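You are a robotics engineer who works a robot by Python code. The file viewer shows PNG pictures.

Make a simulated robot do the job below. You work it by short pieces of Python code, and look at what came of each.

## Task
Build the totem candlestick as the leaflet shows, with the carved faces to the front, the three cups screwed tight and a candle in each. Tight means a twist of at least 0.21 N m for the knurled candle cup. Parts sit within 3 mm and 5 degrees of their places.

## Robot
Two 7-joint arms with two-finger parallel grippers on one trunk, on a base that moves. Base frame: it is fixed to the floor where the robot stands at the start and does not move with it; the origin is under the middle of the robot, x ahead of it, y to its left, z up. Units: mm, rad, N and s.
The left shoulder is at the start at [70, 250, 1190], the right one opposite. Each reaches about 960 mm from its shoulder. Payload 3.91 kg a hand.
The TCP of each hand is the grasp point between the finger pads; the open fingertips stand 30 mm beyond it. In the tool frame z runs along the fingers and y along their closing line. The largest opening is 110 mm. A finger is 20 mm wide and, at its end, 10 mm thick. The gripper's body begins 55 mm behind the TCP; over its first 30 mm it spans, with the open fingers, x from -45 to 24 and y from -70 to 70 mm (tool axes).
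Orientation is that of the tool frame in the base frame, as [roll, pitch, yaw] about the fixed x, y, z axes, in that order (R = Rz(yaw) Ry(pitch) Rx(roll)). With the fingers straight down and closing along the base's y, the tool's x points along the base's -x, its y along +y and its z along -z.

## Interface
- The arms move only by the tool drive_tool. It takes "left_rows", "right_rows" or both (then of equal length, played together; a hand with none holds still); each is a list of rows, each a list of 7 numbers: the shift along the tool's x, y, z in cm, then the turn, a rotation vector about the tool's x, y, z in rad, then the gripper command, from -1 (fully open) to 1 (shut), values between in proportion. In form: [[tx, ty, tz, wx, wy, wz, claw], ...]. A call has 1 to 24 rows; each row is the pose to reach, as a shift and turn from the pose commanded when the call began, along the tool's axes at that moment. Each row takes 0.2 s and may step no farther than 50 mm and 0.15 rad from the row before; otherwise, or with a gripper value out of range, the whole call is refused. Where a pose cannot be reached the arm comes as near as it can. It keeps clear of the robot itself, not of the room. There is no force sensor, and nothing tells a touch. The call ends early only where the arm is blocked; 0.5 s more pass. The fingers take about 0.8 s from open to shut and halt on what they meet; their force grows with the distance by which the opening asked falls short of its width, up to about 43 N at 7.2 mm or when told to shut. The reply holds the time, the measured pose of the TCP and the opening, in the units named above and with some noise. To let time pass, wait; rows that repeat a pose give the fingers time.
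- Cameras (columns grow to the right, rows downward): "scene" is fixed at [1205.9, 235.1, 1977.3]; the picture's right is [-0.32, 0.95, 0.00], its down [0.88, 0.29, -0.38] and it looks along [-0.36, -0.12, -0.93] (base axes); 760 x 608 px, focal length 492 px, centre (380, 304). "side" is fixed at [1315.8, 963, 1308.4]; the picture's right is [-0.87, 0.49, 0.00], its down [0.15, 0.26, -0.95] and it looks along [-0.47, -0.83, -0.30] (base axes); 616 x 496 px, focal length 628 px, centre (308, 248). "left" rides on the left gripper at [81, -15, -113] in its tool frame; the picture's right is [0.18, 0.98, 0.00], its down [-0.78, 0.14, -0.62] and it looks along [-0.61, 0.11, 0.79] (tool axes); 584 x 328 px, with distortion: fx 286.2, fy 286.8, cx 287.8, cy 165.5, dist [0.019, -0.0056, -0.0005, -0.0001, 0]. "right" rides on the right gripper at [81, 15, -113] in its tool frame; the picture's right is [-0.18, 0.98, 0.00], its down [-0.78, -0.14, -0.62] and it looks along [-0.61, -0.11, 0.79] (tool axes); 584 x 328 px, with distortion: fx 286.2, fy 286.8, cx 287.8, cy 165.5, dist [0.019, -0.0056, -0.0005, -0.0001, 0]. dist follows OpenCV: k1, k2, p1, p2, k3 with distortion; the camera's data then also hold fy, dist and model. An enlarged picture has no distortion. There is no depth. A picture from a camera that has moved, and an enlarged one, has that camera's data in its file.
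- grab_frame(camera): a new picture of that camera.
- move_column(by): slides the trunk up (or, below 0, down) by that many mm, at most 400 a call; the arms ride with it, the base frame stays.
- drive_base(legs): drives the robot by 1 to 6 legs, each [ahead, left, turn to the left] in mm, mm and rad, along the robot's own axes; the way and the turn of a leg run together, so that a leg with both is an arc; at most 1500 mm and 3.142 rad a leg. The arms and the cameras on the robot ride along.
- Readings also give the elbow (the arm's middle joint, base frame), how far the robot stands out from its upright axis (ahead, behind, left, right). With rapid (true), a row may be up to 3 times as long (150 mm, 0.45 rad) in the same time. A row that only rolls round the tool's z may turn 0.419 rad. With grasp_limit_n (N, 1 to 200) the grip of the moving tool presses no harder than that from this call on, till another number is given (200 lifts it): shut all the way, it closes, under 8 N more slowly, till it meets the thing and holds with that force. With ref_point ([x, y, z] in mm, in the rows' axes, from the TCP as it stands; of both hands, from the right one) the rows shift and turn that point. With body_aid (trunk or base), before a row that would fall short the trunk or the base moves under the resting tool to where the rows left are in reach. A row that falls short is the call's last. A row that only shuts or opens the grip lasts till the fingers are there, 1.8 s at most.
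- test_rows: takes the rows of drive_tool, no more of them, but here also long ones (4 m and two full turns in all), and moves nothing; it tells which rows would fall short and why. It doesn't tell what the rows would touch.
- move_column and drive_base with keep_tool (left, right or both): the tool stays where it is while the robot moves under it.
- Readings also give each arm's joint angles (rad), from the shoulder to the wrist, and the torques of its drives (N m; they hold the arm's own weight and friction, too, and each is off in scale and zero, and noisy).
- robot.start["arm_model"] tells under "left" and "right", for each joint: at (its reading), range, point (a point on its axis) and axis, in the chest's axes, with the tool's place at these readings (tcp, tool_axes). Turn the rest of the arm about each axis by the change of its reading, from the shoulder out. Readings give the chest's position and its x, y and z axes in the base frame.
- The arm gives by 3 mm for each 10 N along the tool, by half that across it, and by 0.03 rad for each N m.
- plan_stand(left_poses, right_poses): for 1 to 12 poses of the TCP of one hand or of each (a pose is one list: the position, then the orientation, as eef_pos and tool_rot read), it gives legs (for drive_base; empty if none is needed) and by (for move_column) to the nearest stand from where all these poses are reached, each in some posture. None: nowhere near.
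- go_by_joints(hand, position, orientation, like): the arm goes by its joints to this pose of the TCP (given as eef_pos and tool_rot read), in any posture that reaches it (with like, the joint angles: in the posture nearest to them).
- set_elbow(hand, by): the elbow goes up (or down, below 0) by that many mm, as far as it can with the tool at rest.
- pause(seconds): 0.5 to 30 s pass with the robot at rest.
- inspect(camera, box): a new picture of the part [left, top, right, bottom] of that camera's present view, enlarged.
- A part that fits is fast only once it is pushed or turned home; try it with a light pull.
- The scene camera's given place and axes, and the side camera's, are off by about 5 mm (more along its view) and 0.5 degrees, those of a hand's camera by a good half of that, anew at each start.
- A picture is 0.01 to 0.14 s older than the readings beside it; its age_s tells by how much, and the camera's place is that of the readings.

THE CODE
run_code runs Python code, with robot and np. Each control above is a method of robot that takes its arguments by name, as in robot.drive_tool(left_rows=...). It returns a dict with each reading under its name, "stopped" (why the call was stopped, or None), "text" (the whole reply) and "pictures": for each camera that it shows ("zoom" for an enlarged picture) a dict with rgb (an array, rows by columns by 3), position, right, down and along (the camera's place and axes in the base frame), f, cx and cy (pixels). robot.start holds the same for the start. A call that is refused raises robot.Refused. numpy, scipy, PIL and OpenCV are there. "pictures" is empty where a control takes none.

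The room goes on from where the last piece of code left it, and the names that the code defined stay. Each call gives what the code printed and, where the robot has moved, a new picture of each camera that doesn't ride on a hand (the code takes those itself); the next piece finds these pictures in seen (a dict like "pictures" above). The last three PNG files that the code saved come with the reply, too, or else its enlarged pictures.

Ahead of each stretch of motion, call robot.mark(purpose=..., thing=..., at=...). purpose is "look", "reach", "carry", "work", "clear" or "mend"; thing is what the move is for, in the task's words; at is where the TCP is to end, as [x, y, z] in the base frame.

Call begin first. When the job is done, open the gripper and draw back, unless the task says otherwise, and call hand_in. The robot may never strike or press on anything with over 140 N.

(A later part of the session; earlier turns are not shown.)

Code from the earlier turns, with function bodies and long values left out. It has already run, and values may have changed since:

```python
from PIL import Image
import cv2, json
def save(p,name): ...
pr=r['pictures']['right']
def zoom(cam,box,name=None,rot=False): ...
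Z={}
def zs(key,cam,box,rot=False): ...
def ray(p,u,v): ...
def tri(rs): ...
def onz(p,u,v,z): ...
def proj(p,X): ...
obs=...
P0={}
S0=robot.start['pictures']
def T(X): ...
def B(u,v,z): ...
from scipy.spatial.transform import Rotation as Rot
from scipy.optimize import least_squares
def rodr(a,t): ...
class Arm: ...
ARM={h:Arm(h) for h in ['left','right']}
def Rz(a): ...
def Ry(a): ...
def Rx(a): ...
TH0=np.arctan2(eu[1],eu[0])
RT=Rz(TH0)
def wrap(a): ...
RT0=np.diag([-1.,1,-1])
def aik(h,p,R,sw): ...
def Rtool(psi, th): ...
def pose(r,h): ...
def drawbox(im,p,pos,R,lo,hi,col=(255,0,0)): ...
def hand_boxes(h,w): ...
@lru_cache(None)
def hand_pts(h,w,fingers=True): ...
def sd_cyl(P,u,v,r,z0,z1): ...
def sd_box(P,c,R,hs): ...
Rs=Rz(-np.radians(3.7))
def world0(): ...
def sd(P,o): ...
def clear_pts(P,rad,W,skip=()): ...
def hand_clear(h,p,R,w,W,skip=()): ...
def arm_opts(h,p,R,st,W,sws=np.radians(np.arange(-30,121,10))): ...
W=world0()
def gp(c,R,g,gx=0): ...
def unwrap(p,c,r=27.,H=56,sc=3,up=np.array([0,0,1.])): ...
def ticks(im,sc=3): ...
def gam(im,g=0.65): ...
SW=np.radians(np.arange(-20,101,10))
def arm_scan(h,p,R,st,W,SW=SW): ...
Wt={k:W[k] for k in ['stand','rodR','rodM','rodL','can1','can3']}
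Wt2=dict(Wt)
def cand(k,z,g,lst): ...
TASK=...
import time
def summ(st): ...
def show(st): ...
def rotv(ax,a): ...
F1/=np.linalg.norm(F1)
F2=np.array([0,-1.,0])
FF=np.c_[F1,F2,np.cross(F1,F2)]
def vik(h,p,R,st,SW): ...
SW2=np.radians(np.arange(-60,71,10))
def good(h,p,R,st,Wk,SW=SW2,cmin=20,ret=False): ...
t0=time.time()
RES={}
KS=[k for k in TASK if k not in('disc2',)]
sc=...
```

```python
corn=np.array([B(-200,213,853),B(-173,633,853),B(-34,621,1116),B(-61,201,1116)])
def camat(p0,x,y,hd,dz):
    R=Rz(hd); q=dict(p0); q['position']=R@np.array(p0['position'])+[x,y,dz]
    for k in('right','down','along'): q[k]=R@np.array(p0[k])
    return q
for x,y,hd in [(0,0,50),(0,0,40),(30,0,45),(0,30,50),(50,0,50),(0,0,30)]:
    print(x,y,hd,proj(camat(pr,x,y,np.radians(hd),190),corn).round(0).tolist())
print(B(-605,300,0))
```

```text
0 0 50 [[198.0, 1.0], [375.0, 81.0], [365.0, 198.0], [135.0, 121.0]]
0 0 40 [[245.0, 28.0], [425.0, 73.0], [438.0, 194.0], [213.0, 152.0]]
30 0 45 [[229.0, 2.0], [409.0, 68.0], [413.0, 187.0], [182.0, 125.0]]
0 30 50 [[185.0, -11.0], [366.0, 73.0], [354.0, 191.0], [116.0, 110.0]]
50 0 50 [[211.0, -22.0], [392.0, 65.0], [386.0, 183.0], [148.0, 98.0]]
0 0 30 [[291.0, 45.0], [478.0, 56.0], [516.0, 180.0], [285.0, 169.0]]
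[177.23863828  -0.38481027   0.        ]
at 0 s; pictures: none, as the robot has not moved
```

```python
LOG=[]
robot.mark(purpose='reach',thing='the first disc (raise the trunk and face the table)',at=[480,145,1395])
r=robot.move_column(by=190); print(r['text'])
r=robot.drive_base(legs=[[0,0,0.785]]); print(r['text'])
pr2=robot.grab_frame(camera='right')['pictures']['right']; save(pr2,'a.png')
zs('leaf','right',[150,0,460,205],True); Image.open('pics/leaf.png').save('b.png')
```

```text
time: 2.8
left_eef_pos: [588.5, 259.7, 1331.6]
left_tool_rot: [3.141, -0.003, -3.141]
left_gripper_width: 110.1
left_joint angles: [1.555, 0.796, -1.169, 1.723, -1.522, 1.957, -2.208]
left_joint torques: [22.73, -0.65, 8.71, 1.3, 0.09, -0.57, 0.1]
left_elbow: [361.0, 523.6, 1384.7]
right_eef_pos: [442.5, -235.0, 1396.9]
right_tool_rot: [-3.141, -0.001, 3.14]
right_gripper_width: 110.0
right_joint angles: [1.7, 0.894, -1.103, 2.093, -1.19, 2.009, -1.84]
right_joint torques: [13.78, -0.87, 7.55, -3.17, 0.03, 0.06, 0.09]
right_elbow: [328.1, -549.8, 1424.1]
trunk travel left (down, up): [-815.0, 125.0]
robot x, y, heading: [1.8, -1.8, 0.0]
stands out: [645.0, 290.0, 607.0, 630.0]
chest position: [6.0, 1.2, 1380.7]
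chest axes: [[1.0, 0.0, -0.0041], [0.0, 1.0, 0.0], [0.0041, 0.0, 1.0]]
time: 5.5
left_eef_pos: [233.4, 598.0, 1332.3]
left_tool_rot: [3.141, 0.0, -2.356]
left_gripper_width: 110.1
left_joint angles: [1.555, 0.796, -1.169, 1.721, -1.522, 1.958, -2.208]
left_joint torques: [22.27, -0.82, 8.59, 1.21, -0.05, -0.62, 0.02]
left_elbow: [-112.9, 628.1, 1384.8]
right_eef_pos: [480.4, 144.9, 1397.2]
right_tool_rot: [-3.141, -0.001, -2.357]
right_gripper_width: 110.0
right_joint angles: [1.702, 0.894, -1.103, 2.091, -1.19, 2.011, -1.838]
right_joint torques: [13.07, 0.07, 7.43, -2.9, -0.09, -0.21, 0.05]
right_elbow: [621.9, -158.4, 1422.6]
trunk travel left (down, up): [-816.0, 124.0]
robot x, y, heading: [0.6, 1.5, 0.785]
stands out: [644.0, 290.0, 606.0, 631.0]
chest position: [4.9, 3.0, 1381.5]
chest axes: [[0.7079, 0.7063, -0.0038], [-0.7063, 0.7079, 0.0005], [0.003, 0.0024, 1.0]]
at 5 s; pictures: scene, side, a.png, leaf.png, b.png
```

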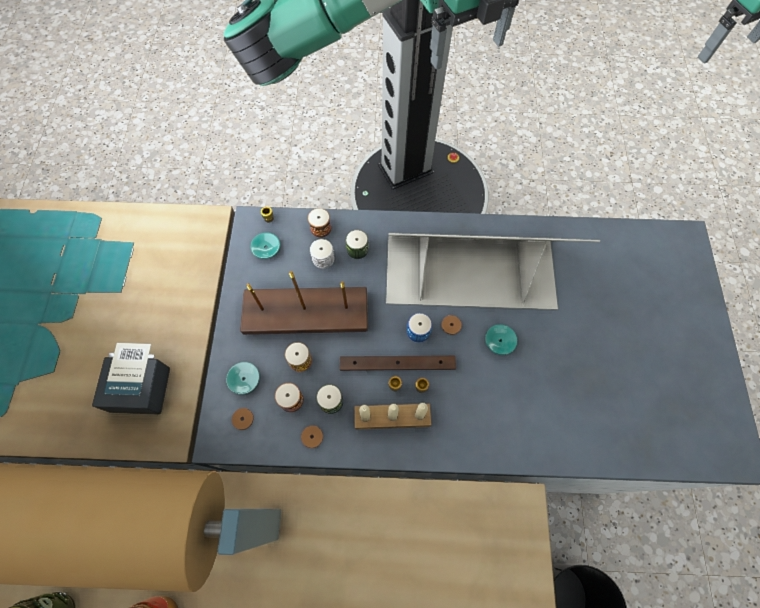

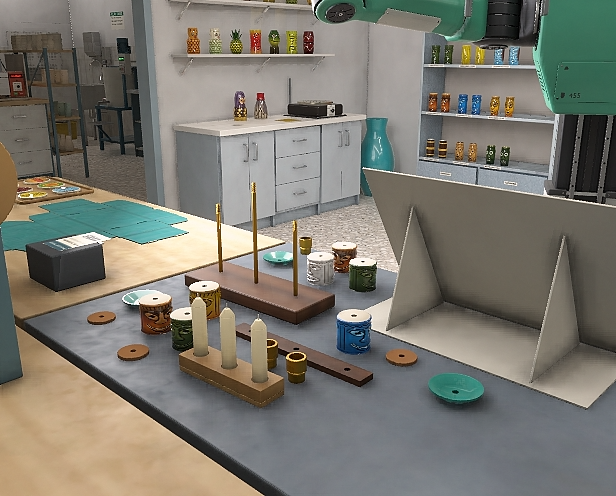

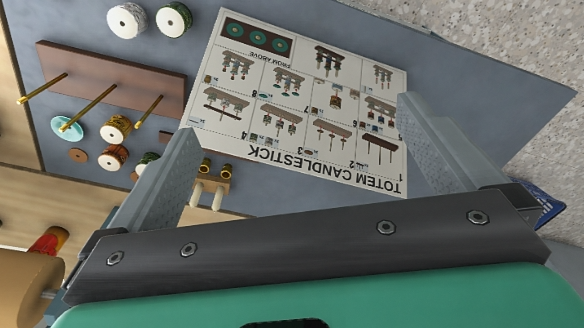

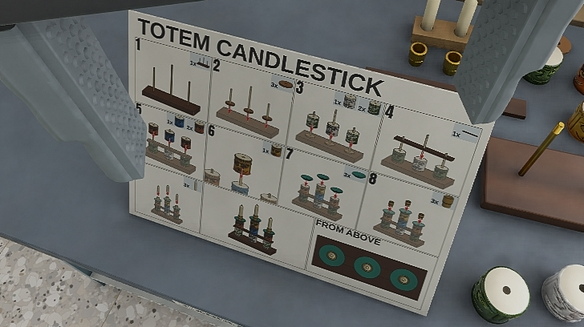

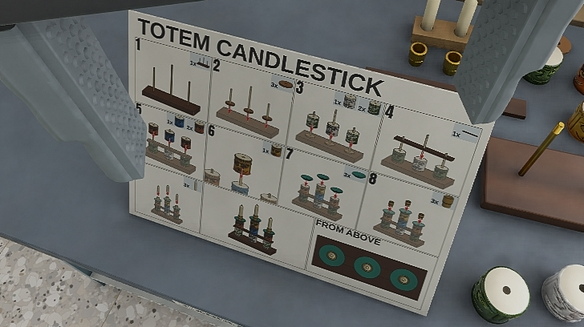

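```python
def big(p,rot=True,s=1.6):
    im=p['rgb'][::-1,::-1] if rot else p['rgb']
    return cv2.resize(im,None,fx=s,fy=s,interpolation=cv2.INTER_CUBIC)
a=zoom('right',[300,42,410,104]); b=zoom('right',[185,80,290,140]); c=zoom('right',[310,80,415,140]); d=zoom('right',[205,12,315,74])
Image.fromarray(np.vstack([big(a),big(b)])).save('a.png'); Image.fromarray(np.vstack([big(c),big(d)])).save('b.png')
HC=[]  # hand camera pictures for calibration
for box in ([0,0,200,112],[0,70,200,182],[140,130,260,220]):
    HC.append(zoom('right',box))
Image.fromarray(np.vstack([p['rgb'] for p in HC])).save('c.png')
```

```text
at 5 s; pictures: a.png, b.png, c.png
```

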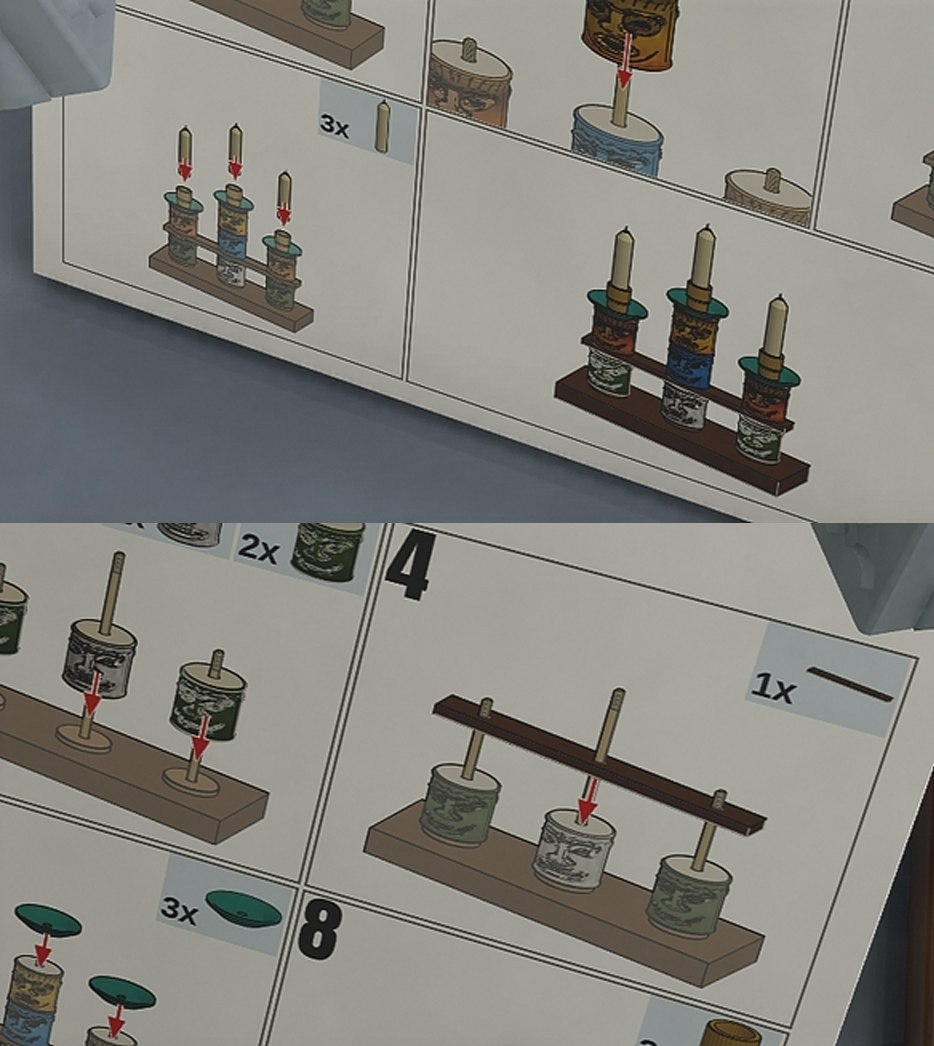

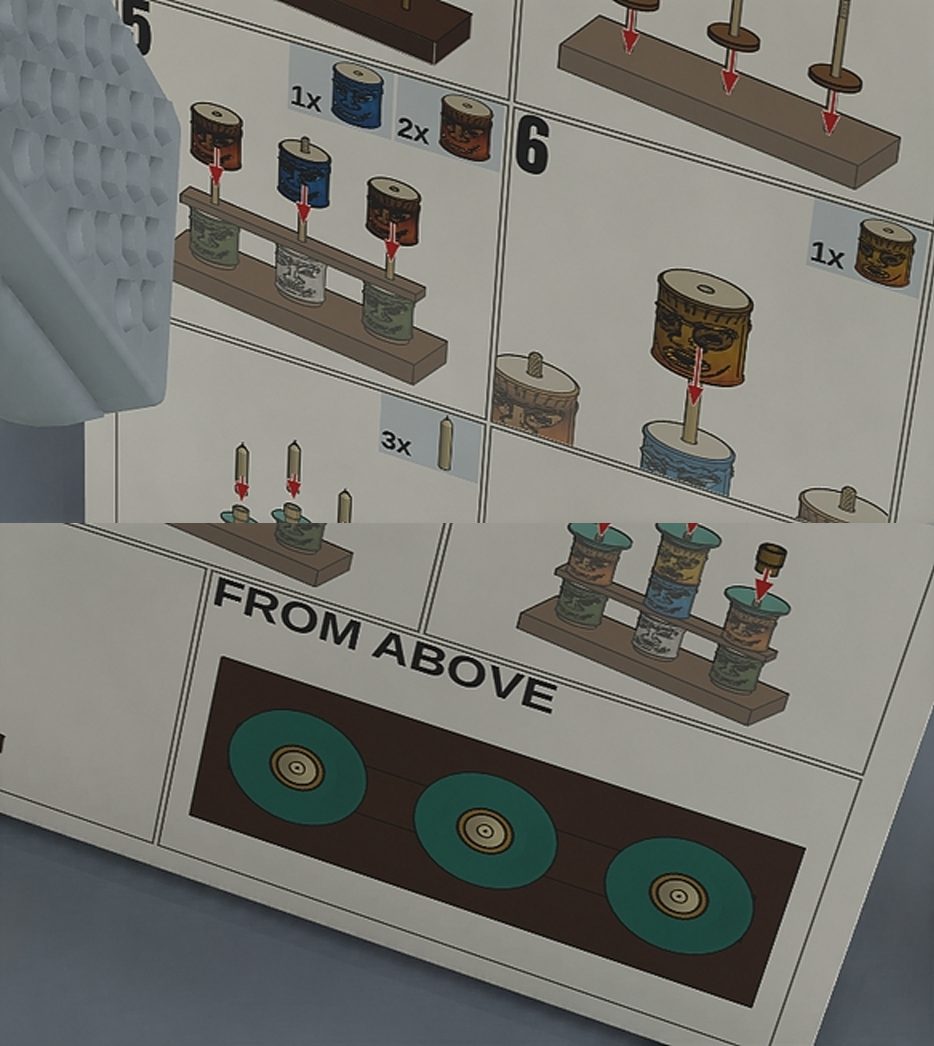

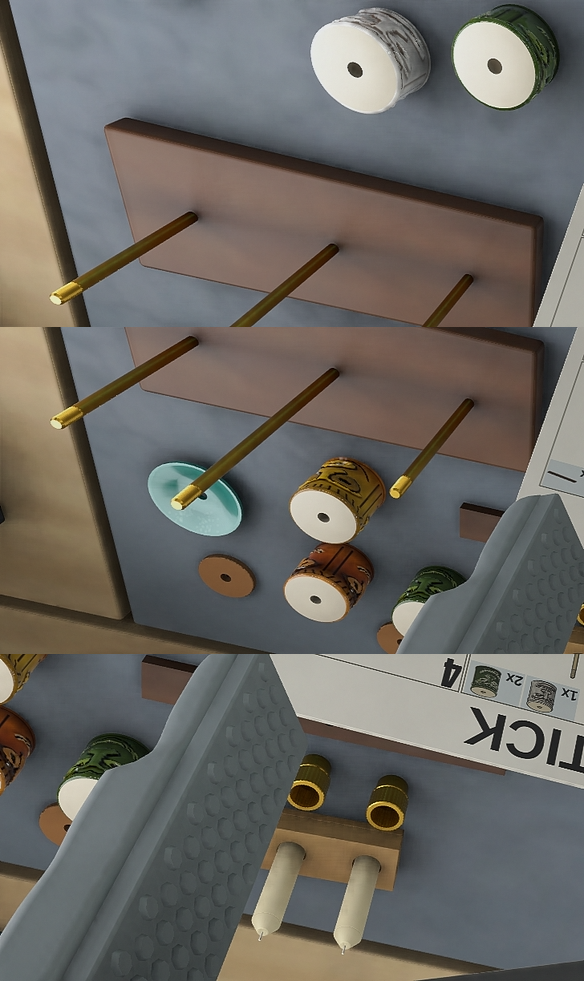

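```python
HCR=[dict(r)]  # readings that belong to HC
robot.mark(purpose='reach',thing='the first disc (step up to the table)',at=[640,185,1397])
r=robot.drive_base(legs=[[122,-130,0.087]]); print(r['text'])
def stand(r):
    c=T(r['chest position']); return (c[0],c[1],np.degrees(r['robot x, y, heading'][2]-TH0),c[2])
ST=stand(r); print(ST)
p=robot.grab_frame(camera='right')['pictures']['right']; save(p,'a.png')
```

```text
time: 7.5
left_eef_pos: [358.7, 620.9, 1332.8]
left_tool_rot: [3.14, -0.005, -2.268]
left_gripper_width: 110.1
left_joint angles: [1.557, 0.796, -1.169, 1.723, -1.52, 1.958, -2.208]
left_joint torques: [22.74, 0.48, 8.63, 2.05, 0.07, -0.57, 0.0]
left_elbow: [13.0, 615.6, 1387.4]
right_eef_pos: [644.5, 190.3, 1397.3]
right_tool_rot: [3.141, -0.001, -2.269]
right_gripper_width: 110.0
right_joint angles: [1.702, 0.894, -1.103, 2.093, -1.189, 2.011, -1.838]
right_joint torques: [13.77, 0.2, 7.46, -2.81, 0.01, -0.17, 0.11]
right_elbow: [815.1, -95.2, 1423.1]
trunk travel left (down, up): [-816.0, 124.0]
robot x, y, heading: [174.0, 3.2, 0.872]
stands out: [645.0, 290.0, 606.0, 631.0]
chest position: [183.2, 7.2, 1381.2]
chest axes: [[0.6432, 0.7657, -0.0042], [-0.7657, 0.6432, 0.0005], [0.0031, 0.0029, 1.0]]
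(np.float64(-596.8011873505993), np.float64(305.08396020917746), np.float64(29.930297578666035), np.float64(1381.2))
at 8 s; pictures: scene, side, a.png
```

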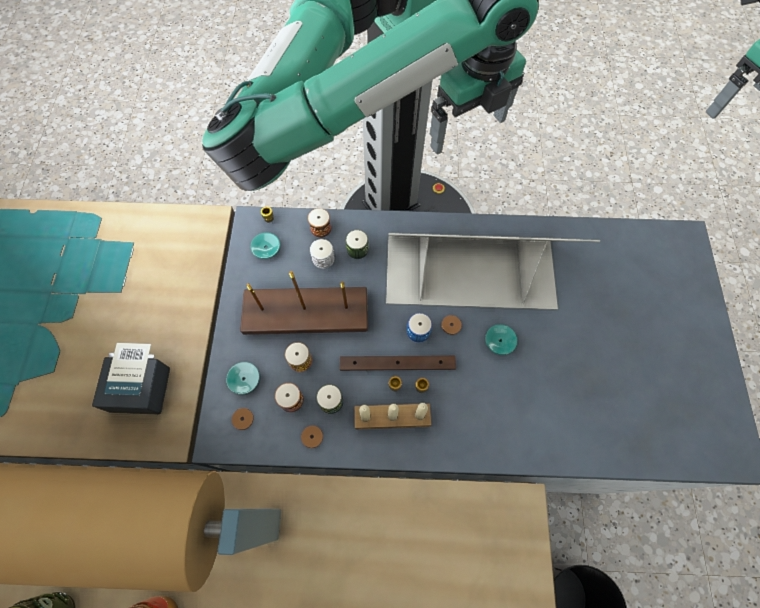

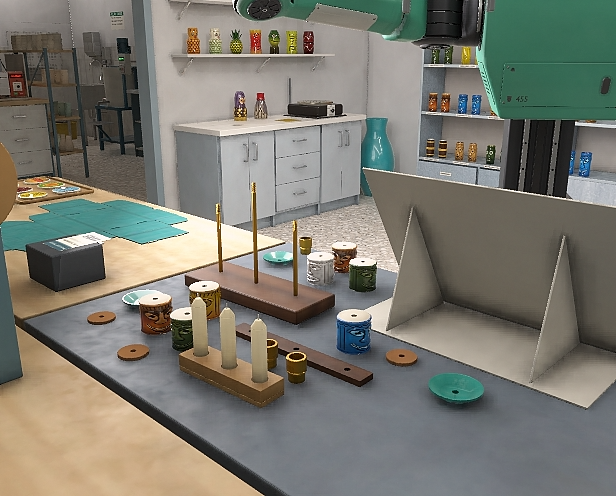

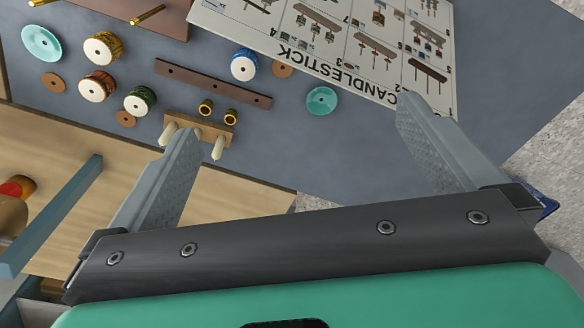

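```python
from scipy import ndimage as ndi
CORR={'scene':np.zeros(6),'side':np.zeros(6),'right':np.zeros(6)}
def camname(p):
    if np.linalg.norm(np.array(p['position'])-[1205.9,235.1,1977.3])<1: return 'scene'
    if np.linalg.norm(np.array(p['position'])-[1315.8,963,1308.4])<1: return 'side'
    return 'right'
def axes(p):
    M=np.c_[p['right'],p['down'],p['along']]; u,_,vt=np.linalg.svd(M); return u@vt
def cc(p,c=None):
    c=CORR[camname(p)] if c is None else c
    M=axes(p); q=dict(p); q['position']=np.array(p['position'])+M@c[:3]; M2=M@Rot.from_rotvec(c[3:]).as_matrix()
    q['right'],q['down'],q['along']=M2.T; return q
def rect(p,c,half,res=0.1,R=np.eye(3)):
    g=np.arange(-half,half+1e-6,res); X=c+g[None,:,None]*R[:,0]+g[:,None,None]*R[:,1]
    uv=proj(p,X).astype(np.float32)
    return cv2.remap(p['rgb'],uv[...,0],uv[...,1],cv2.INTER_CUBIC,borderMode=cv2.BORDER_REPLICATE),g
def fitc(p,c,r,search=6,arc=None,R=np.eye(3),rtol=1.0,res=0.1,sign=0,full=False):
    """p corrected camera; circle of radius r near c in plane R[:,:2]. arc: mask function on angle (base azimuth)"""
    c=np.array(c,float); half=r+search+rtol+2
    im,g=rect(p,c,half,res,R); f=im.astype(np.float32); f=np.sqrt(f+8)
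    f=cv2.GaussianBlur(f,(0,0),0.15/res)
    a=np.linspace(0,2*np.pi,120,endpoint=False)
    if arc is not None: a=a[arc(a)]
    ca,sa=np.cos(a),np.sin(a)
    def samp(x,y): return cv2.remap(f,((x+half)/res).astype(np.float32),((y+half)/res).astype(np.float32),cv2.INTER_LINEAR)
    def edge(x,y,ca,sa,d):
        D=samp(x+d*ca,y+d*sa)-samp(x-d*ca,y-d*sa)
        return np.linalg.norm(D,axis=-1) if sign==0 else np.maximum(0,sign*D.sum(-1)/1.73)
    o=np.arange(-search,search+1e-6,0.3); ox,oy=[x.ravel() for x in np.meshgrid(o,o)]
    sc=np.sqrt(edge(ox[:,None]+r*ca,oy[:,None]+r*sa,ca,sa,0.6)).mean(1); i=sc.argmax(); x0,y0,r0=ox[i],oy[i],r
    for it in range(3):
        rr=r0+np.arange(-rtol,rtol+1e-6,0.04)*(1 if it<2 else 0.7)
        E=edge(x0+rr[None]*ca[:,None],y0+rr[None]*sa[:,None],ca[:,None],sa[:,None],0.2)
        w=np.maximum(E-0.7*E.max(1,keepdims=True),0)+1e-9; re=(w*rr).sum(1)/w.sum(1)
        px,py=x0+re*ca,y0+re*sa; ww=np.minimum(1,E.max(1)/(np.median(E.max(1))+1e-9))
        s=least_squares(lambda v:np.r_[ww*(np.hypot(px-v[0],py-v[1])-v[2]),0.3*(v[2]-r)],[x0,y0,r0],loss='cauchy',f_scale=0.12); x0,y0,r0=s.x
    X=c+x0*R[:,0]+y0*R[:,1]; e=np.median(np.abs(np.hypot(px-x0,py-y0)-r0))
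    vis=im.copy(); cv2.circle(vis,(int((x0+half)/res*16),int((y0+half)/res*16)),int(r0/res*16),(255,0,0),1,cv2.LINE_AA,4)
    return dict(X=X,r=r0,e=e,uv=proj(p,X),vis=vis,q=float(np.median(E.max(1))))
def sheet(vs,n=8,s=120,labels=None):
    vs=[cv2.resize(v,(s,s),interpolation=cv2.INTER_AREA) for v in vs]
    if labels:
        for v,l in zip(vs,labels): cv2.putText(v,l,(2,11),0,0.4,(255,0,255),1)
    while len(vs)%n: vs.append(np.zeros((s,s,3),np.uint8))
    return np.vstack([np.hstack(vs[i:i+n]) for i in range(0,len(vs),n)])
P0['barR']=B(131.2,119.5,861)
PT={k:P0[k].copy() for k in P0}
HOLES=['white','brown1','green1','yellow','brown2','green2','blue','disc1','disc2','disc3','barL','barM','barR','dish1','dish2','dish3']
OBS=[]   # (picture, point name, uv, group)
def look_at(cam,X,half_mm,p0=None):
    """max-zoom enlargement around X"""
    p0=p0 or (S0[cam] if cam!='right' else robot.grab_frame(camera='right')['pictures']['right'])
    q=cc(p0); uv=proj(q,X); H,Wd=p0['rgb'].shape[:2]; z=(np.array(X)-q['position'])@q['along']
    hh=max(half_mm*p0['f']/z,H/12); hw=hh*Wd/H
    hh=min(hh,H/2); hw=min(hw,Wd/2)
    u=np.clip(uv[0],hw,Wd-hw); v=np.clip(uv[1],hh,H-hh)
    return zoom(cam,[int(round(u-hw)),int(round(v-hh)),int(round(u+hw)),int(round(v+hh))])
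def inview(p,X,m=15):
    uv=proj(cc(p),X); H,Wd=p['rgb'].shape[:2]; return m<uv[0]<Wd-m and m<uv[1]<H-m and (np.array(X)-p['position'])@p['along']>0
vis=[];lab=[]
def add(p,k,grp,search=6,r=4.75,**kw):
    f=fitc(cc(p),PT[k],r,search,**kw); OBS.append((p,k,f['uv'],grp)); vis.append(f['vis']); lab.append('%d %s %.2f'%(len(OBS)-1,k,f['r'])); return f
for k in HOLES:
    add(look_at('scene',PT[k],20),k,'scene',sign=1)
for k in HOLES:
    if k not in('dish2','barR'): add(look_at('side',PT[k],20),k,'side',search=9,sign=1,rtol=1.5)
for k in ['yellow','brown2','green2','blue','disc1','disc2','disc3','barL','barM','barR','dish2','dish3']:
    add(look_at('right',PT[k],20,p),k,'r2',search=9,sign=1)
for i,k in [(0,'white'),(0,'green1'),(1,'yellow'),(1,'brown2'),(1,'disc1')]: add(HC[i],k,'r1',search=10,sign=1)
Image.fromarray(sheet(vis,8,125,lab)).save('a.png')
```

```text
at 8 s; pictures: a.png
```

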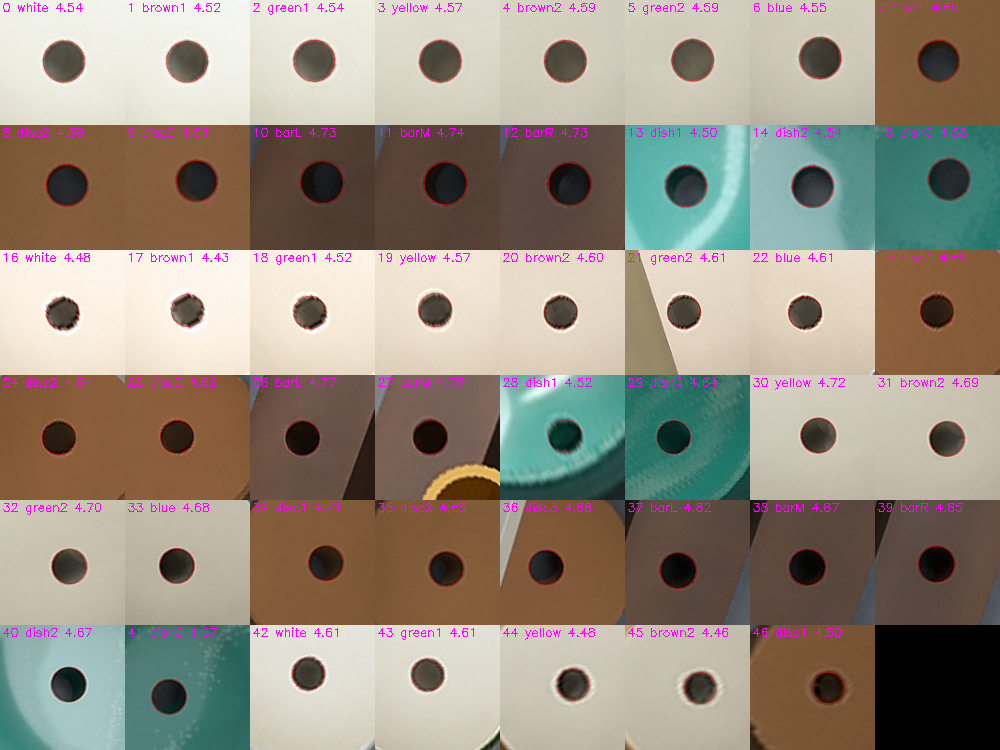

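```python
ZG={'tot':['white','brown1','green1','yellow','brown2','green2','blue'],'disc':['disc1','disc2','disc3'],'bar':['barL','barM','barR'],'dish':['dish1','dish2','dish3']}
def ba(verbose=True):
    names=sorted({o[1] for o in OBS}); groups=sorted({o[3] for o in OBS if o[3] not in('scene','side')})
    cams=['scene','side','right']; n0=18; n1=n0+6*len(groups)
    x0=np.r_[np.concatenate([CORR[c] for c in cams]),np.zeros(6*len(groups)),np.concatenate([PT[k] for k in names])]
    ci=np.array([cams.index(camname(o[0])) for o in OBS]); gi=np.array([groups.index(o[3]) if o[3] in groups else -1 for o in OBS]); pi=np.array([names.index(o[1]) for o in OBS])
    M=np.array([axes(o[0]) for o in OBS]); C=np.array([o[0]['position'] for o in OBS],float)
    xy=np.array([[(o[2][0]-o[0]['cx'])/o[0]['f'],(o[2][1]-o[0]['cy'])/o[0].get('fy',o[0]['f'])] for o in OBS])
    def res(x,raw=False):
        c=x[:18].reshape(3,6)[ci]; G=np.vstack([x[n0:n1].reshape(-1,6),np.zeros(6)]); c=c+G[gi]; P=x[n1:].reshape(-1,3)
        Y=np.einsum('nji,nj->ni',M,P[pi]-C)-c[:,:3]; Y=Rot.from_rotvec(-c[:,3:]).apply(Y)
        e=(Y[:,:2]/Y[:,2:]-xy)*Y[:,2:]
        if raw: return e
        pr=[x[0:3]/[5,5,8],x[3:6]/0.009,x[6:9]/[5,5,8],x[9:12]/0.009,x[12:15]/3,x[15:18]/0.005,(G[:-1]/[0.5,0.5,0.5,0.0015,0.0015,0.0015]).ravel()]
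        for ks in ZG.values():
            z=np.array([P[names.index(k),2] for k in ks if k in names]); pr.append((z-z.mean())/0.05)
        pr.append((P-x0[n1:].reshape(-1,3)).ravel()/100)
        return np.r_[(e/0.12).ravel(),np.concatenate(pr)]
    s=least_squares(res,x0,x_scale='jac',loss='soft_l1',f_scale=2.5); x=s.x
    for i,c in enumerate(cams): CORR[c]=x[6*i:6*i+6]
    cov=np.linalg.inv(s.jac.T@s.jac); sg=np.sqrt(np.diag(cov))
    for i,k in enumerate(names): PT[k]=x[n1+3*i:n1+3*i+3]
    e=res(x,True)
    if verbose:
        for i,c in enumerate(cams): print(c,CORR[c][:3].round(2),CORR[c][3:].round(4),'+-',sg[6*i:6*i+3].round(1),sg[6*i+3:6*i+6].round(4))
        for i,g in enumerate(groups): print(g,x[n0+6*i:n0+6*i+3].round(2),x[n0+6*i+3:n0+6*i+6].round(4))
        print('rms',np.sqrt((e**2).mean()).round(3),[(i,OBS[i][1],OBS[i][3],e[i].round(2)) for i in np.where(np.abs(e).max(1)>0.35)[0]])
        if verbose>1:
            for i,k in enumerate(names): print(k,T(PT[k]).round(1),sg[n1+3*i:n1+3*i+3].round(1))
ba(2)
```

```text
scene [ 1.87 -2.01 -5.53] [ 0.0039 -0.0003 -0.0086] +- [2.8 2.8 3.9] [0.0014 0.0015 0.0026]
side [ 0.32 -2.74  1.53] [0.0046 0.001  0.0018] +- [3.2 3.  4.3] [0.0003 0.0027 0.0009]
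right [-0.69 -1.42  1.38] [-0.0036 -0.0007 -0.0028] +- [2.5 2.7 2.5] [0.0015 0.002  0.0025]
r1 [ 0.3   0.08 -0.1 ] [-0.0011  0.      0.0004]
r2 [-0.32 -0.12  0.14] [ 0.0008 -0.0001 -0.0006]
rms 0.019 []
barL [131.5 321.8 869.7] [2.5 2.5 3.5]
barM [130.4 221.4 869.7] [2.6 2.5 3.5]
barR [129.4 121.2 869.7] [2.7 2.7 3.5]
blue [ 52.1 274.2 914.9] [2.5 2.5 3.4]
brown1 [-239.3   32.   914.9] [2.8 3.1 3.4]
brown2 [212.2 -23.3 914.9] [3.1 2.9 3.4]
disc1 [ 252.6 -130.5  865.8] [3.4 3.1 3.5]
disc2 [294.6  26.4 865.8] [3.2 2.8 3.5]
disc3 [ 37.2 355.1 865.8] [2.4 2.5 3.5]
dish1 [-184.3 -108.4  864.8] [3.  3.4 3.5]
dish2 [ 161.2 -135.6  864.8] [3.3 3.2 3.5]
dish3 [ 79.4 468.7 864.8] [2.4 2.5 3.5]
green1 [-174.   128.3  914.9] [2.6 2.9 3.4]
green2 [217.3  67.3 914.9] [2.9 2.7 3.4]
white [-148.7   40.7  914.9] [2.7 3.  3.4]
yellow [118.7  -6.9 914.9] [2.9 2.9 3.4]
at 8 s; pictures: none, as the robot has not moved
```

```python
def retri():
    for k,o in obs.items():
        if k not in HOLES and not any(x[1]==k for x in OBS):
            X,e=tri([ray(cc(Z[a]),u,v) for a,u,v in o]); PT[k]=X; print(k,T(X).round(1),np.round(e,1))
retri()
tr=T(tri([ray(cc(Z['t1']),154,315),ray(cc(S0['side']),363,169)])[0]); tl=T(onz(cc(Z['t1']),708,332,tr[2])); print(tr,tl)
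for uv in [(148,495),(597,511),(154,318)]: print('foot',T(onz(cc(Z['t1']),*uv,863)))
for uv in [(70,176),(692,162),(696,372),(53,387)]: print('board',T(onz(cc(Z['s2']),*uv,889)))
ZT=860
def world0():
    W={}
    br=np.array([-214.,210,ZT])
    e1=(tl-tr)/np.linalg.norm(tl-tr); e2=(tr-br); e2-=e1*(e2@e1); L=np.linalg.norm(e2); e2/=L
    W['stand']=('b',(tr+tl)/2-e2*L/2,np.c_[e1,e2,np.cross(e1,e2)],np.array([211,L/2,3]))
    W['foot']=('b',np.array([-105,414,ZT+1.]),Rs,np.array([96,211,2]))
    for n,v in (('g1',285),('g2',535)):
        du=(v-200)*0.0647-3
        W[n]=('b',np.array([-75+du,v,ZT+50.]),Rs,np.array([48,3,50])); W[n+'b']=('b',np.array([-75+du,v,ZT+150.]),Rs,np.array([25,3,55]))
    t=T(PT['footM']); W['board']=('b',np.array([t[0],t[1],ZT+15.]),np.eye(3),np.array([54,150,15]))
    for k in ['rodR','rodM','rodL']: t=T(PT[k]); W[k]=('c',t[0],t[1],4,ZT+30,t[2])
    for ks,r_,h_ in [(ZG['tot'],28,55),(ZG['disc'],25,6),(ZG['dish'],36,15),(['cup1','cup2','cup3'],15,37),(['can1','can2','can3'],10.5,122)]:
        for k in ks: t=T(PT[k]); W[k]=('c',t[0],t[1],r_,ZT,ZT+h_)
    t=T(PT['barM']); W['bar']=('b',np.array([t[0],t[1],ZT+5.]),Rz(-0.01),np.array([16,135,5]))
    t=T(PT['can2']); W['holder']=('b',np.array([t[0]+1,t[1],ZT+15.]),np.eye(3),np.array([24,84,15]))
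    return W
W=world0()
t=T(PT['disc3'])
for psi in range(120,230,10):
    R=Rtool(psi,26); p_=gp([t[0],t[1],ZT+3],R,28,-7)
    ok,q,cl=good('right',p_,R,ST,W,ret=True)
    print(psi,hand_clear('right',p_,R,66,W,skip=('disc3','foot')),hand_clear('right',p_,R,66,{'foot':W['foot']}),np.degrees(SW2[ok]).round(),q[8].round(2) if q is not None else None)
print(np.degrees(SW2),cl)
```

```text
rodR [  -1.5  -98.3 1028.9] [0.2 0.2]
rodM [  -2.     1.6 1083.9] [0.4 0.4]
rodL [  -2.5  102.1 1029. ] [0.1 0.1]
footR [-3.000e-01 -9.800e+01  8.891e+02] [0.2 0.2]
footM [ -1.3   1.8 888.6] [0.3 0.3]
footL [ -1.8 102.4 889. ] [0.3 0.3]
cup1 [-271.3 -106.3  896.8] [0.2 0.2]
cup3 [188.9 273.9 896.5] [0.2 0.2]
cup2 [183.9 213.6 896.9] [0.8 0.8]
can1 [256.5 145.5 973.4] [0.1 0.1]
can2 [255.7 205.7 973.6] [0.1 0.1]
can3 [254.9 266.  973.7] [0. 0.]
[ -64.35466469  200.87802863 1123.13487293] [ -41.94677272  622.80050115 1123.13487293]
foot [-23.12208039 199.11260558 863.        ]
foot [6.42897161e-01 6.19035592e+02 8.63000000e+02]
foot [-213.98950755  209.72399398  863.        ]
board [ -53.18643002 -147.45772456  889.        ]
board [-55.23867394 150.93548865 889.        ]
board [ 51.96010053 151.84956848 889.        ]
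board [  53.92788898 -146.08844903  889.        ]
120 (np.float64(5.941802264845933), 'blue') (np.float64(7.508314516732731), 'foot') [-30. -20. -10.   0.  10.  20.  30.  40.] [ 1.23  0.84 -1.92  1.41 -1.19  0.73 -1.27]
130 (np.float64(5.941802264845933), 'blue') (np.float64(9.335555122754982), 'foot') [-30. -20. -10.   0.  10.  20.  30.  40.] [ 1.23  0.81 -1.92  1.36 -1.14  0.82 -1.47]
140 (np.float64(7.367579434693255), 'blue') (np.float64(12.546918607580784), 'foot') [-30. -20. -10.   0.  10.  20.  30.  40.] [ 1.24  0.77 -1.92  1.3  -1.11  0.91 -1.65]
150 (np.float64(0.9767020080573872), 'blue') (np.float64(17.103651842612), 'foot') [-20. -10.   0.  10.  20.  30.  40.] [ 1.24  0.73 -1.92  1.25 -1.1   1.   -1.82]
160 (np.float64(-0.6714621571302359), 'blue') (np.float64(22.814136881642636), 'foot') [-20. -10.   0.  10.  20.  30.  40.] [ 1.25  0.69 -1.92  1.2  -1.11  1.09 -1.97]
170 (np.float64(1.0728971352387013), 'blue') (np.float64(29.448515415010714), 'foot') [-10.   0.  10.  20.  30.  40.] [ 1.25  0.66 -1.93  1.16 -1.13  1.16 -2.11]
180 (np.float64(4.900189422363042), 'blue') (np.float64(31.295409484678608), 'foot') [ 0. 10. 20. 30. 40.] [ 1.26  0.62 -1.93  1.13 -1.16  1.23 -2.25]
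190 (np.float64(6.285208860007295), 'blue') (np.float64(24.459748990272036), 'foot') [ 0. 10. 20. 30. 40.] [ 1.26  0.58 -1.94  1.11 -1.2   1.28 -2.38]
200 (np.float64(6.536645976194478), 'blue') (np.float64(18.486416655169084), 'foot') [ 0. 10. 20. 30. 40.] [ 1.27  0.55 -1.95  1.09 -1.25  1.33 -2.51]
210 (np.float64(8.356709426034236), 'blue') (np.float64(13.608655201288025), 'foot') [ 0. 10. 20. 30. 40.] [ 1.27  0.53 -1.96  1.09 -1.31  1.36 -2.63]
220 (np.float64(9.57527632086095), 'blue') (np.float64(10.034423807723174), 'foot') [ 0. 10. 20. 30. 40.] [ 1.27  0.51 -1.97  1.1  -1.37  1.39 -2.75]
[-60. -50. -40. -30. -20. -10.   0.  10.  20.  30.  40.  50.  60.  70.] [-47.86105313 -49.87026846 -38.90088073 -30.74853995 -17.3244954
   2.54955641  22.36677524  39.81794131  53.10418695  62.47585059
  67.14959846  70.36496357  70.73676047  68.89763524]
at 8 s; pictures: none, as the robot has not moved
```

```python
from scipy.interpolate import PchipInterpolator
LAST=r; GRIP={'right':-1.0,'left':-1.0}
def wcmd(w): return float(np.clip(1-2*w/110,-1,1))
def cur(r=None,h='right'):
    p,R=pose(r or LAST,h); return T(p),RT.T@R
def params(R):
    """psi, th, side tilt from table-frame R (deg)"""
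    a=Rot.from_matrix(R@np.diag([1,-1,-1.])).as_euler('ZYX',degrees=True); return np.array([a[0],-a[1],a[2]])
def Rp(a): return Rz(np.radians(a[0]))@Ry(-np.radians(a[1]))@Rx(np.radians(a[2] if len(a)>2 else 0))@np.diag([1,-1,-1.])
PSI=[210.]
def curp(h='right'):
    p,R=cur(None,h); a=params(R); a[0]+=360*np.round((PSI[0]-a[0])/360); return p,a
def path(wps,v=42,w=0.13,ease=True,start=None):
    """wps: list of (pos, (psi,th[,side]), grip cmd or None). smooth path from the present pose -> list of (p,R,g)"""
    p0,a0=start or curp(); K=[np.r_[p0,a0,GRIP['right']]]
    for p,a,g in wps: K.append(np.r_[p,list(a)+[0]*(3-len(a)),K[-1][6] if g is None else g])
    K=np.array(K); d=np.diff(K,axis=0); L=np.maximum(np.maximum(np.linalg.norm(d[:,:3],axis=1)/v,np.radians(np.linalg.norm(d[:,3:6],axis=1))/w),1e-3)
    s=np.r_[0,np.cumsum(L)]; f=PchipInterpolator(s,K,axis=0); ss=np.linspace(0,s[-1],600); Y=f(ss)
    d=np.diff(Y,axis=0); c=np.r_[0,np.cumsum(np.maximum(np.linalg.norm(d[:,:3],axis=1)/v,np.radians(np.linalg.norm(d[:,3:6],axis=1))/w)+1e-9)]
    n=int(np.ceil(c[-1]+(1.1 if ease and c[-1]>1.5 else 0))); st=np.ones(max(n,1))
    if ease and n>=3: st[0]=0.55; st[-1]=0.35
    tt=np.cumsum(st)/st.sum()*c[-1]; Y=f(np.interp(tt,c,ss))
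    return [(y[:3],Rp(y[3:6]),float(np.clip(y[6],-1,1)),y[3]) for y in Y]
def rows_of(P,ref):
    p0,R0=ref; return [[*(R0.T@(p-p0)/10),*Rot.from_matrix(R0.T@R).as_rotvec(),g] for p,R,g,_ in P]
def swivel(r=None,h='right'):
    r=r or LAST; st=stand(r); s=1 if h=='left' else -1; p,R=cur(r,h)
    S=np.array([st[0],st[1],st[3]])+Rz(np.radians(st[2]))@np.array([65.5,250*s,0.6]); n=p-190*R[:,2]-S; n/=np.linalg.norm(n)
    up=np.array([0,0,1.])-n[2]*n; up/=np.linalg.norm(up); e=T(r[h+'_elbow'])-S
    return np.degrees(np.arctan2(e@up,e@np.cross(up,n)*s))
def brief(r):
    p,R=cur(r); print('t',r['time'],'stop',r['stopped'],'tcp',p.round(1),'ang',params(R).round(2),'w',r['right_gripper_width'],'sw %.0f'%swivel(r),'q',np.round(r['right_joint angles'],2).tolist(),'tq',r['right_joint torques'],'chz',r['chest position'][2])
HIST=[]
def run(P,**kw):
    global LAST
    ref=cur(); nch=int(np.ceil(len(P)/24)); k=int(np.ceil(len(P)/nch))
    for i in range(0,len(P),k):
        ch=P[i:i+k]; r=robot.drive_tool(right_rows=[[float(x) for x in row] for row in rows_of(ch,ref)],**kw); HIST.append((LAST,ch,r))
        LAST=r; ref=ch[-1][:2]; GRIP['right']=ch[-1][2]; PSI[0]=ch[-1][3]
        if r['stopped']: print(r['text']); brief(r); raise RuntimeError('stopped')
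    brief(r); return r
def check(P,W,skip=(),w=None,sws=None,test=True,held=None):
    st=stand(LAST); sws=np.radians(sws if sws is not None else [-20,-10,0,10,20,30]); 
    hc=[hand_clear('right',p,R,int(w or round(55*(1-g)/2)*2),W,skip) for p,R,g,_ in P]; i=int(np.argmin([x[0] for x in hc]))
    print(len(P),'rows; hand clearance %.1f %s at row %d'%(hc[i][0],hc[i][1],i))
    if held:
        (cpos,rad,h0,h1)=held; a=np.linspace(0,2*np.pi,24,endpoint=False); best=(1e9,None,0)
        for j,(p,R,g,_) in enumerate(P):
            c=p+R@cpos; Q=np.vstack([np.c_[c[0]+rad*np.cos(a),c[1]+rad*np.sin(a),a*0+c[2]+z] for z in np.linspace(h0,h1,4)]+[c+[0,0,h0]])
            x=clear_pts(Q,0,W,skip); best=min(best,(x[0],x[1],j))
        print('held clearance',best)
    CL=[];MG=[];Q=[]
    for p,R,g,_ in P:
        ok,q,cl=good('right',p,R,st,{k:o for k,o in W.items() if k not in skip},sws,ret=True)
        if q is None: print('out of reach',p); continue
        rng=ARM['right'].rng; CL.append(cl); MG.append(np.minimum(q-rng[:,0],rng[:,1]-q).min(1)); Q.append(q)
    Q=np.array(Q)
    print('swivel',np.degrees(sws).round(),'arm clearance',np.min(CL,0).round(),'joint margin',np.min(MG,0).round(2),'min q6',Q[:,:,5].min(0).round(2),'max q2',Q[:,:,1].max(0).round(2))
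    if test and len(P)<=24: print(robot.test_rows(right_rows=[[float(x) for x in row] for row in rows_of(P,cur())])['text'])
def simq(P):
    st=stand(LAST); Rc=Rz(np.radians(st[2])); c=np.array([st[0],st[1],st[3]]); q=np.array(LAST['right_joint angles'])
    for p,R,g,_ in P: q,e=ARM['right'].ik(Rc.T@(p-c),Rc.T@R,q)
    return q.round(2)
brief(LAST)
t=T(PT['disc3']); R=Rtool(137,26); G3=gp([t[0],t[1],ZT+3],R,28,-7); print(G3)
P=path([(np.array([30,338,1270.]),(175,10),None),(G3+[0,0,130],(137,26),wcmd(68))])
check(P,W); print(simq(P)); print(np.array([x[0] for x in P]).round())
```

```text
t 7.5 stop None tcp [-100.7  319.1 1397.3] ang [-1.5004e+02  6.0000e-02 -3.0000e-02] w 110.0 sw -15 q [1.7, 0.89, -1.1, 2.09, -1.19, 2.01, -1.84] tq [13.77, 0.2, 7.46, -2.81, 0.01, -0.17, 0.11] chz 1381.2
[ 41.54819921 351.01180419 891.23483132]
13 rows; hand clearance 53.3 stand at row 8
swivel [-20. -10.   0.  10.  20.  30.] arm clearance [ 67.  85. 101. 113. 123. 126.] joint margin [-0.07  0.07  0.22  0.35  0.42  0.2 ] min q6 [1.47 1.34 1.22 1.1  0.98 0.88] max q2 [0.87 0.93 0.95 0.93 0.89 0.82]
every row is in reach
[ 1.06  0.92 -1.32  1.55 -1.43  1.28 -1.35]
[[ -82.  321. 1388.]
 [ -49.  325. 1368.]
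 [ -18.  329. 1345.]
 [   7.  333. 1320.]
 [  24.  336. 1292.]
 [  31.  339. 1261.]
 [  34.  341. 1228.]
 [  37.  344. 1190.]
 [  39.  346. 1151.]
 [  40.  348. 1113.]
 [  41.  349. 1074.]
 [  42.  351. 1035.]
 [  42.  351. 1021.]]
at 8 s; pictures: scene, side
```

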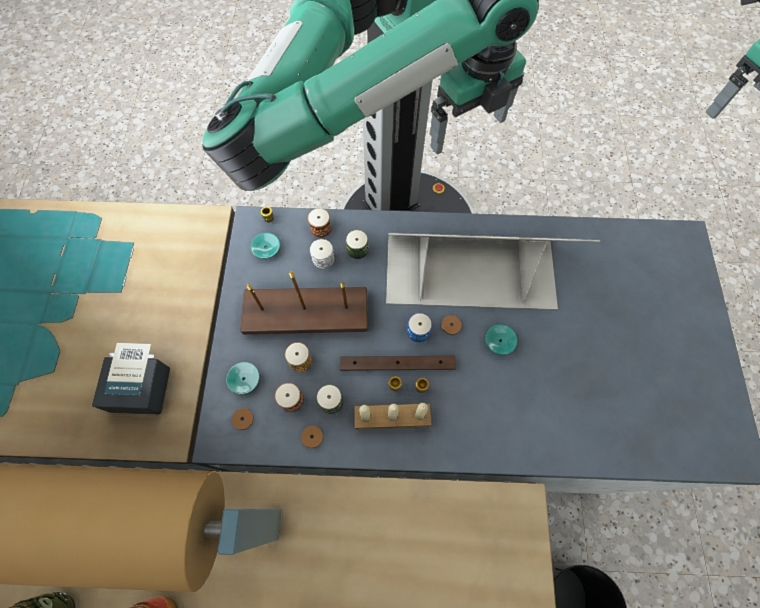

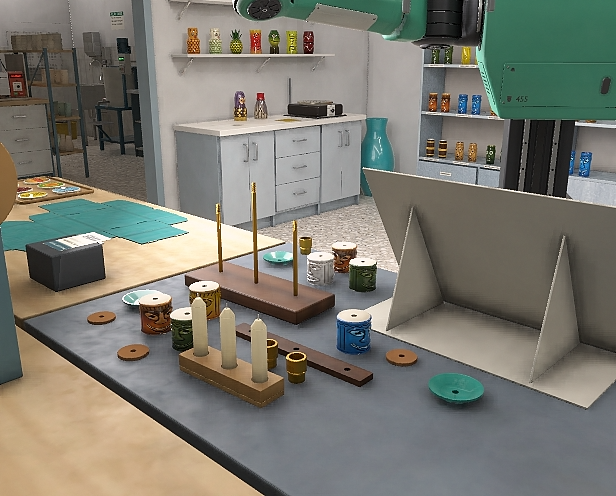

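```python
def mark(purpose,thing,pt): robot.mark(purpose=purpose,thing=thing,at=[float(round(x,1)) for x in B(*pt)])
P=path([(np.array([30,338,1270.]),(175,10),None),(G3+[0,0,80],(137,26),wcmd(68))])
check(P,W,test=False)
mark('reach','wooden disc',G3)
r=run(P)
p=robot.grab_frame(camera='right')['pictures']['right']; save(p,'a.png')
```

```text
14 rows; hand clearance 44.2 blue at row 13
swivel [-20. -10.   0.  10.  20.  30.] arm clearance [ 44.  59.  74.  86.  96. 103.] joint margin [-0.07  0.07  0.22  0.35  0.42  0.2 ] min q6 [1.41 1.29 1.17 1.05 0.94 0.84] max q2 [0.87 0.93 0.95 0.93 0.88 0.81]
t 11.5 stop None tcp [ 38.5 349.8 972.9] ang [1.3696e+02 2.6130e+01 3.0000e-02] w 68.3 sw 8 q [1.2, 0.9, -1.65, 1.5, -1.3, 1.08, -1.42] tq [16.04, 6.79, 8.5, 1.69, 0.28, -0.29, 0.08] chz 1381.2
at 11 s; pictures: scene, side, a.png
```

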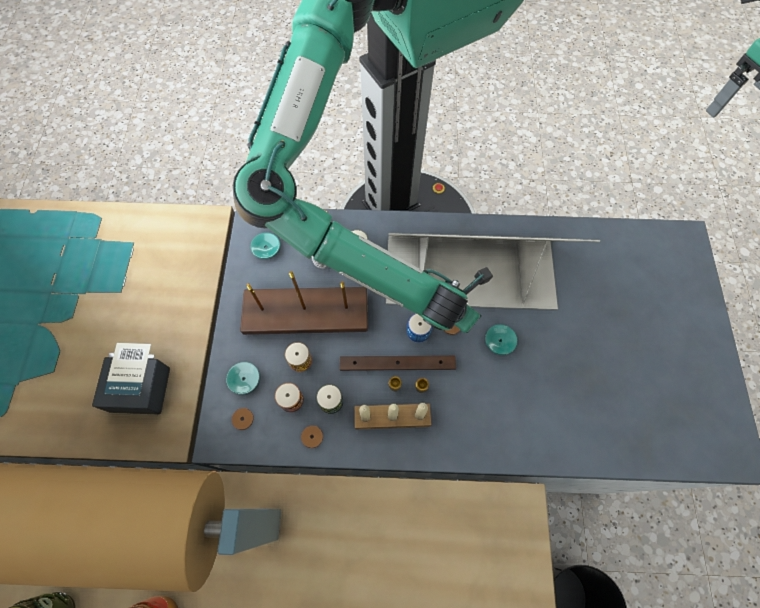

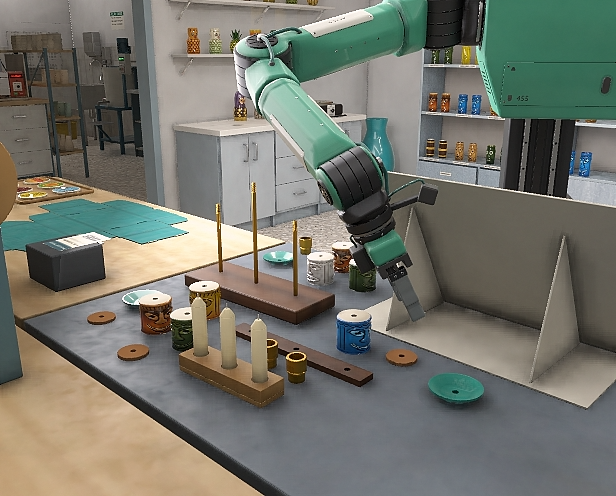

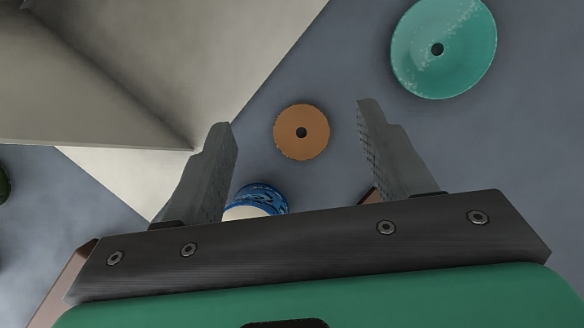

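```python
CAMP=np.array([81,15,-113.])
M0=axes(pr); p_,R_=pose(robot.start,'right'); MC=R_.T@M0; print(MC.round(3), R_.T@(pr['position']-p_))
g=robot.grab_frame(camera='right'); print(g.keys())
ps=[robot.grab_frame(camera='right')['pictures']['right'] for i in range(6)]
for q in ps: print(T(q['position']).round(2),q['along'],q['age_s'])
p_,R_=pose(LAST,'right'); print(T(p_+R_@CAMP))
vis=[];lab=[]
for k in ['disc3','dish3']: add(look_at('right',PT[k],20,p),k,'r3',search=6,sign=1,r=4.6)
ba(2)
tip=p_+R_@np.array([0,0,15.])
a=look_at('side',tip,50); im=a['rgb'].copy()
for lo,hi in hand_boxes('right',68.3)[:4]: drawbox(im,cc(a),p_,R_,lo,hi)
Image.fromarray(np.hstack([a['rgb'],im])).save('a.png')
b=zoom('right',[190,70,420,199]); im=b['rgb'].copy()
for lo,hi in hand_boxes('right',68.3)[:4]: drawbox(im,cc(b),p_,R_,lo,hi)
Image.fromarray(cv2.resize(np.vstack([gam(b['rgb']),gam(im)]),None,fx=1.6,fy=1.6)).save('b.png')
```

```text
[[-0.176 -0.776 -0.606]
 [ 0.984 -0.14  -0.107]
 [-0.002 -0.615  0.788]] [  80.63996227   15.50360213 -115.02862603]
dict_keys(['stopped', 'text', 'taken', 'pictures'])
[  31.31  377.51 1108.4 ] [ 0.1391 -0.1784 -0.9741] 0.039
[  31.31  377.51 1108.4 ] [ 0.1391 -0.1784 -0.9741] 0.039
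[  31.31  377.51 1108.4 ] [ 0.1391 -0.1784 -0.9741] 0.039
[  31.31  377.51 1108.4 ] [ 0.1391 -0.1784 -0.9741] 0.039
[  31.31  377.51 1108.4 ] [ 0.1391 -0.1784 -0.9741] 0.039
[  31.31  377.51 1108.4 ] [ 0.1391 -0.1784 -0.9741] 0.039
[  32.03526113  376.44583007 1110.01497568]
scene [ 0.37 -2.03 -4.45] [ 0.0039 -0.0005 -0.0089] +- [1.9 1.9 2.8] [0.0014 0.0015 0.0024]
side [-0.5  -2.58  3.47] [0.0046 0.0006 0.0017] +- [2.7 2.5 2.2] [0.0003 0.0025 0.0008]
right [-2.4  -2.53  1.59] [-0.0034 -0.0007 -0.0028] +- [1.3 1.4 2.1] [0.0015 0.0019 0.0024]
r1 [ 0.21  0.15 -0.07] [-0.0013  0.0001 -0.    ]
r2 [-0.29 -0.11  0.07] [ 0.0007 -0.     -0.0009]
r3 [ 0.01 -0.1   0.04] [ 0.0003 -0.0001  0.0007]
rms 0.02 []
barL [131.1 319.9 869.2] [0.9 1.2 2.5]
barM [130.  219.7 869.2] [0.9 1.2 2.5]
barR [129.  119.4 869.2] [0.9 1.2 2.5]
blue [ 51.8 272.4 914.4] [0.8 1.2 2.4]
brown1 [-239.5   30.2  914.4] [1.1 1.2 2.4]
brown2 [211.8 -25.  914.4] [1.1 1.4 2.4]
disc1 [ 252.3 -132.1  865.3] [1.3 1.6 2.5]
disc2 [294.3  24.7 865.3] [1.2 1.5 2.5]
disc3 [ 36.8 353.2 865.3] [0.8 1.2 2.5]
dish1 [-184.4 -110.1  864.3] [1.3 1.3 2.5]
dish2 [ 161.  -137.3  864.3] [1.3 1.5 2.5]
dish3 [ 79.  466.8 864.3] [0.9 1.3 2.5]
green1 [-174.2  126.4  914.4] [0.9 1.2 2.4]
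green2 [216.9  65.6 914.4] [1.  1.3 2.4]
white [-148.9   38.9  914.4] [1.  1.2 2.4]
yellow [118.4  -8.6 914.4] [1.  1.3 2.4]
at 11 s; pictures: a.png, b.png
```

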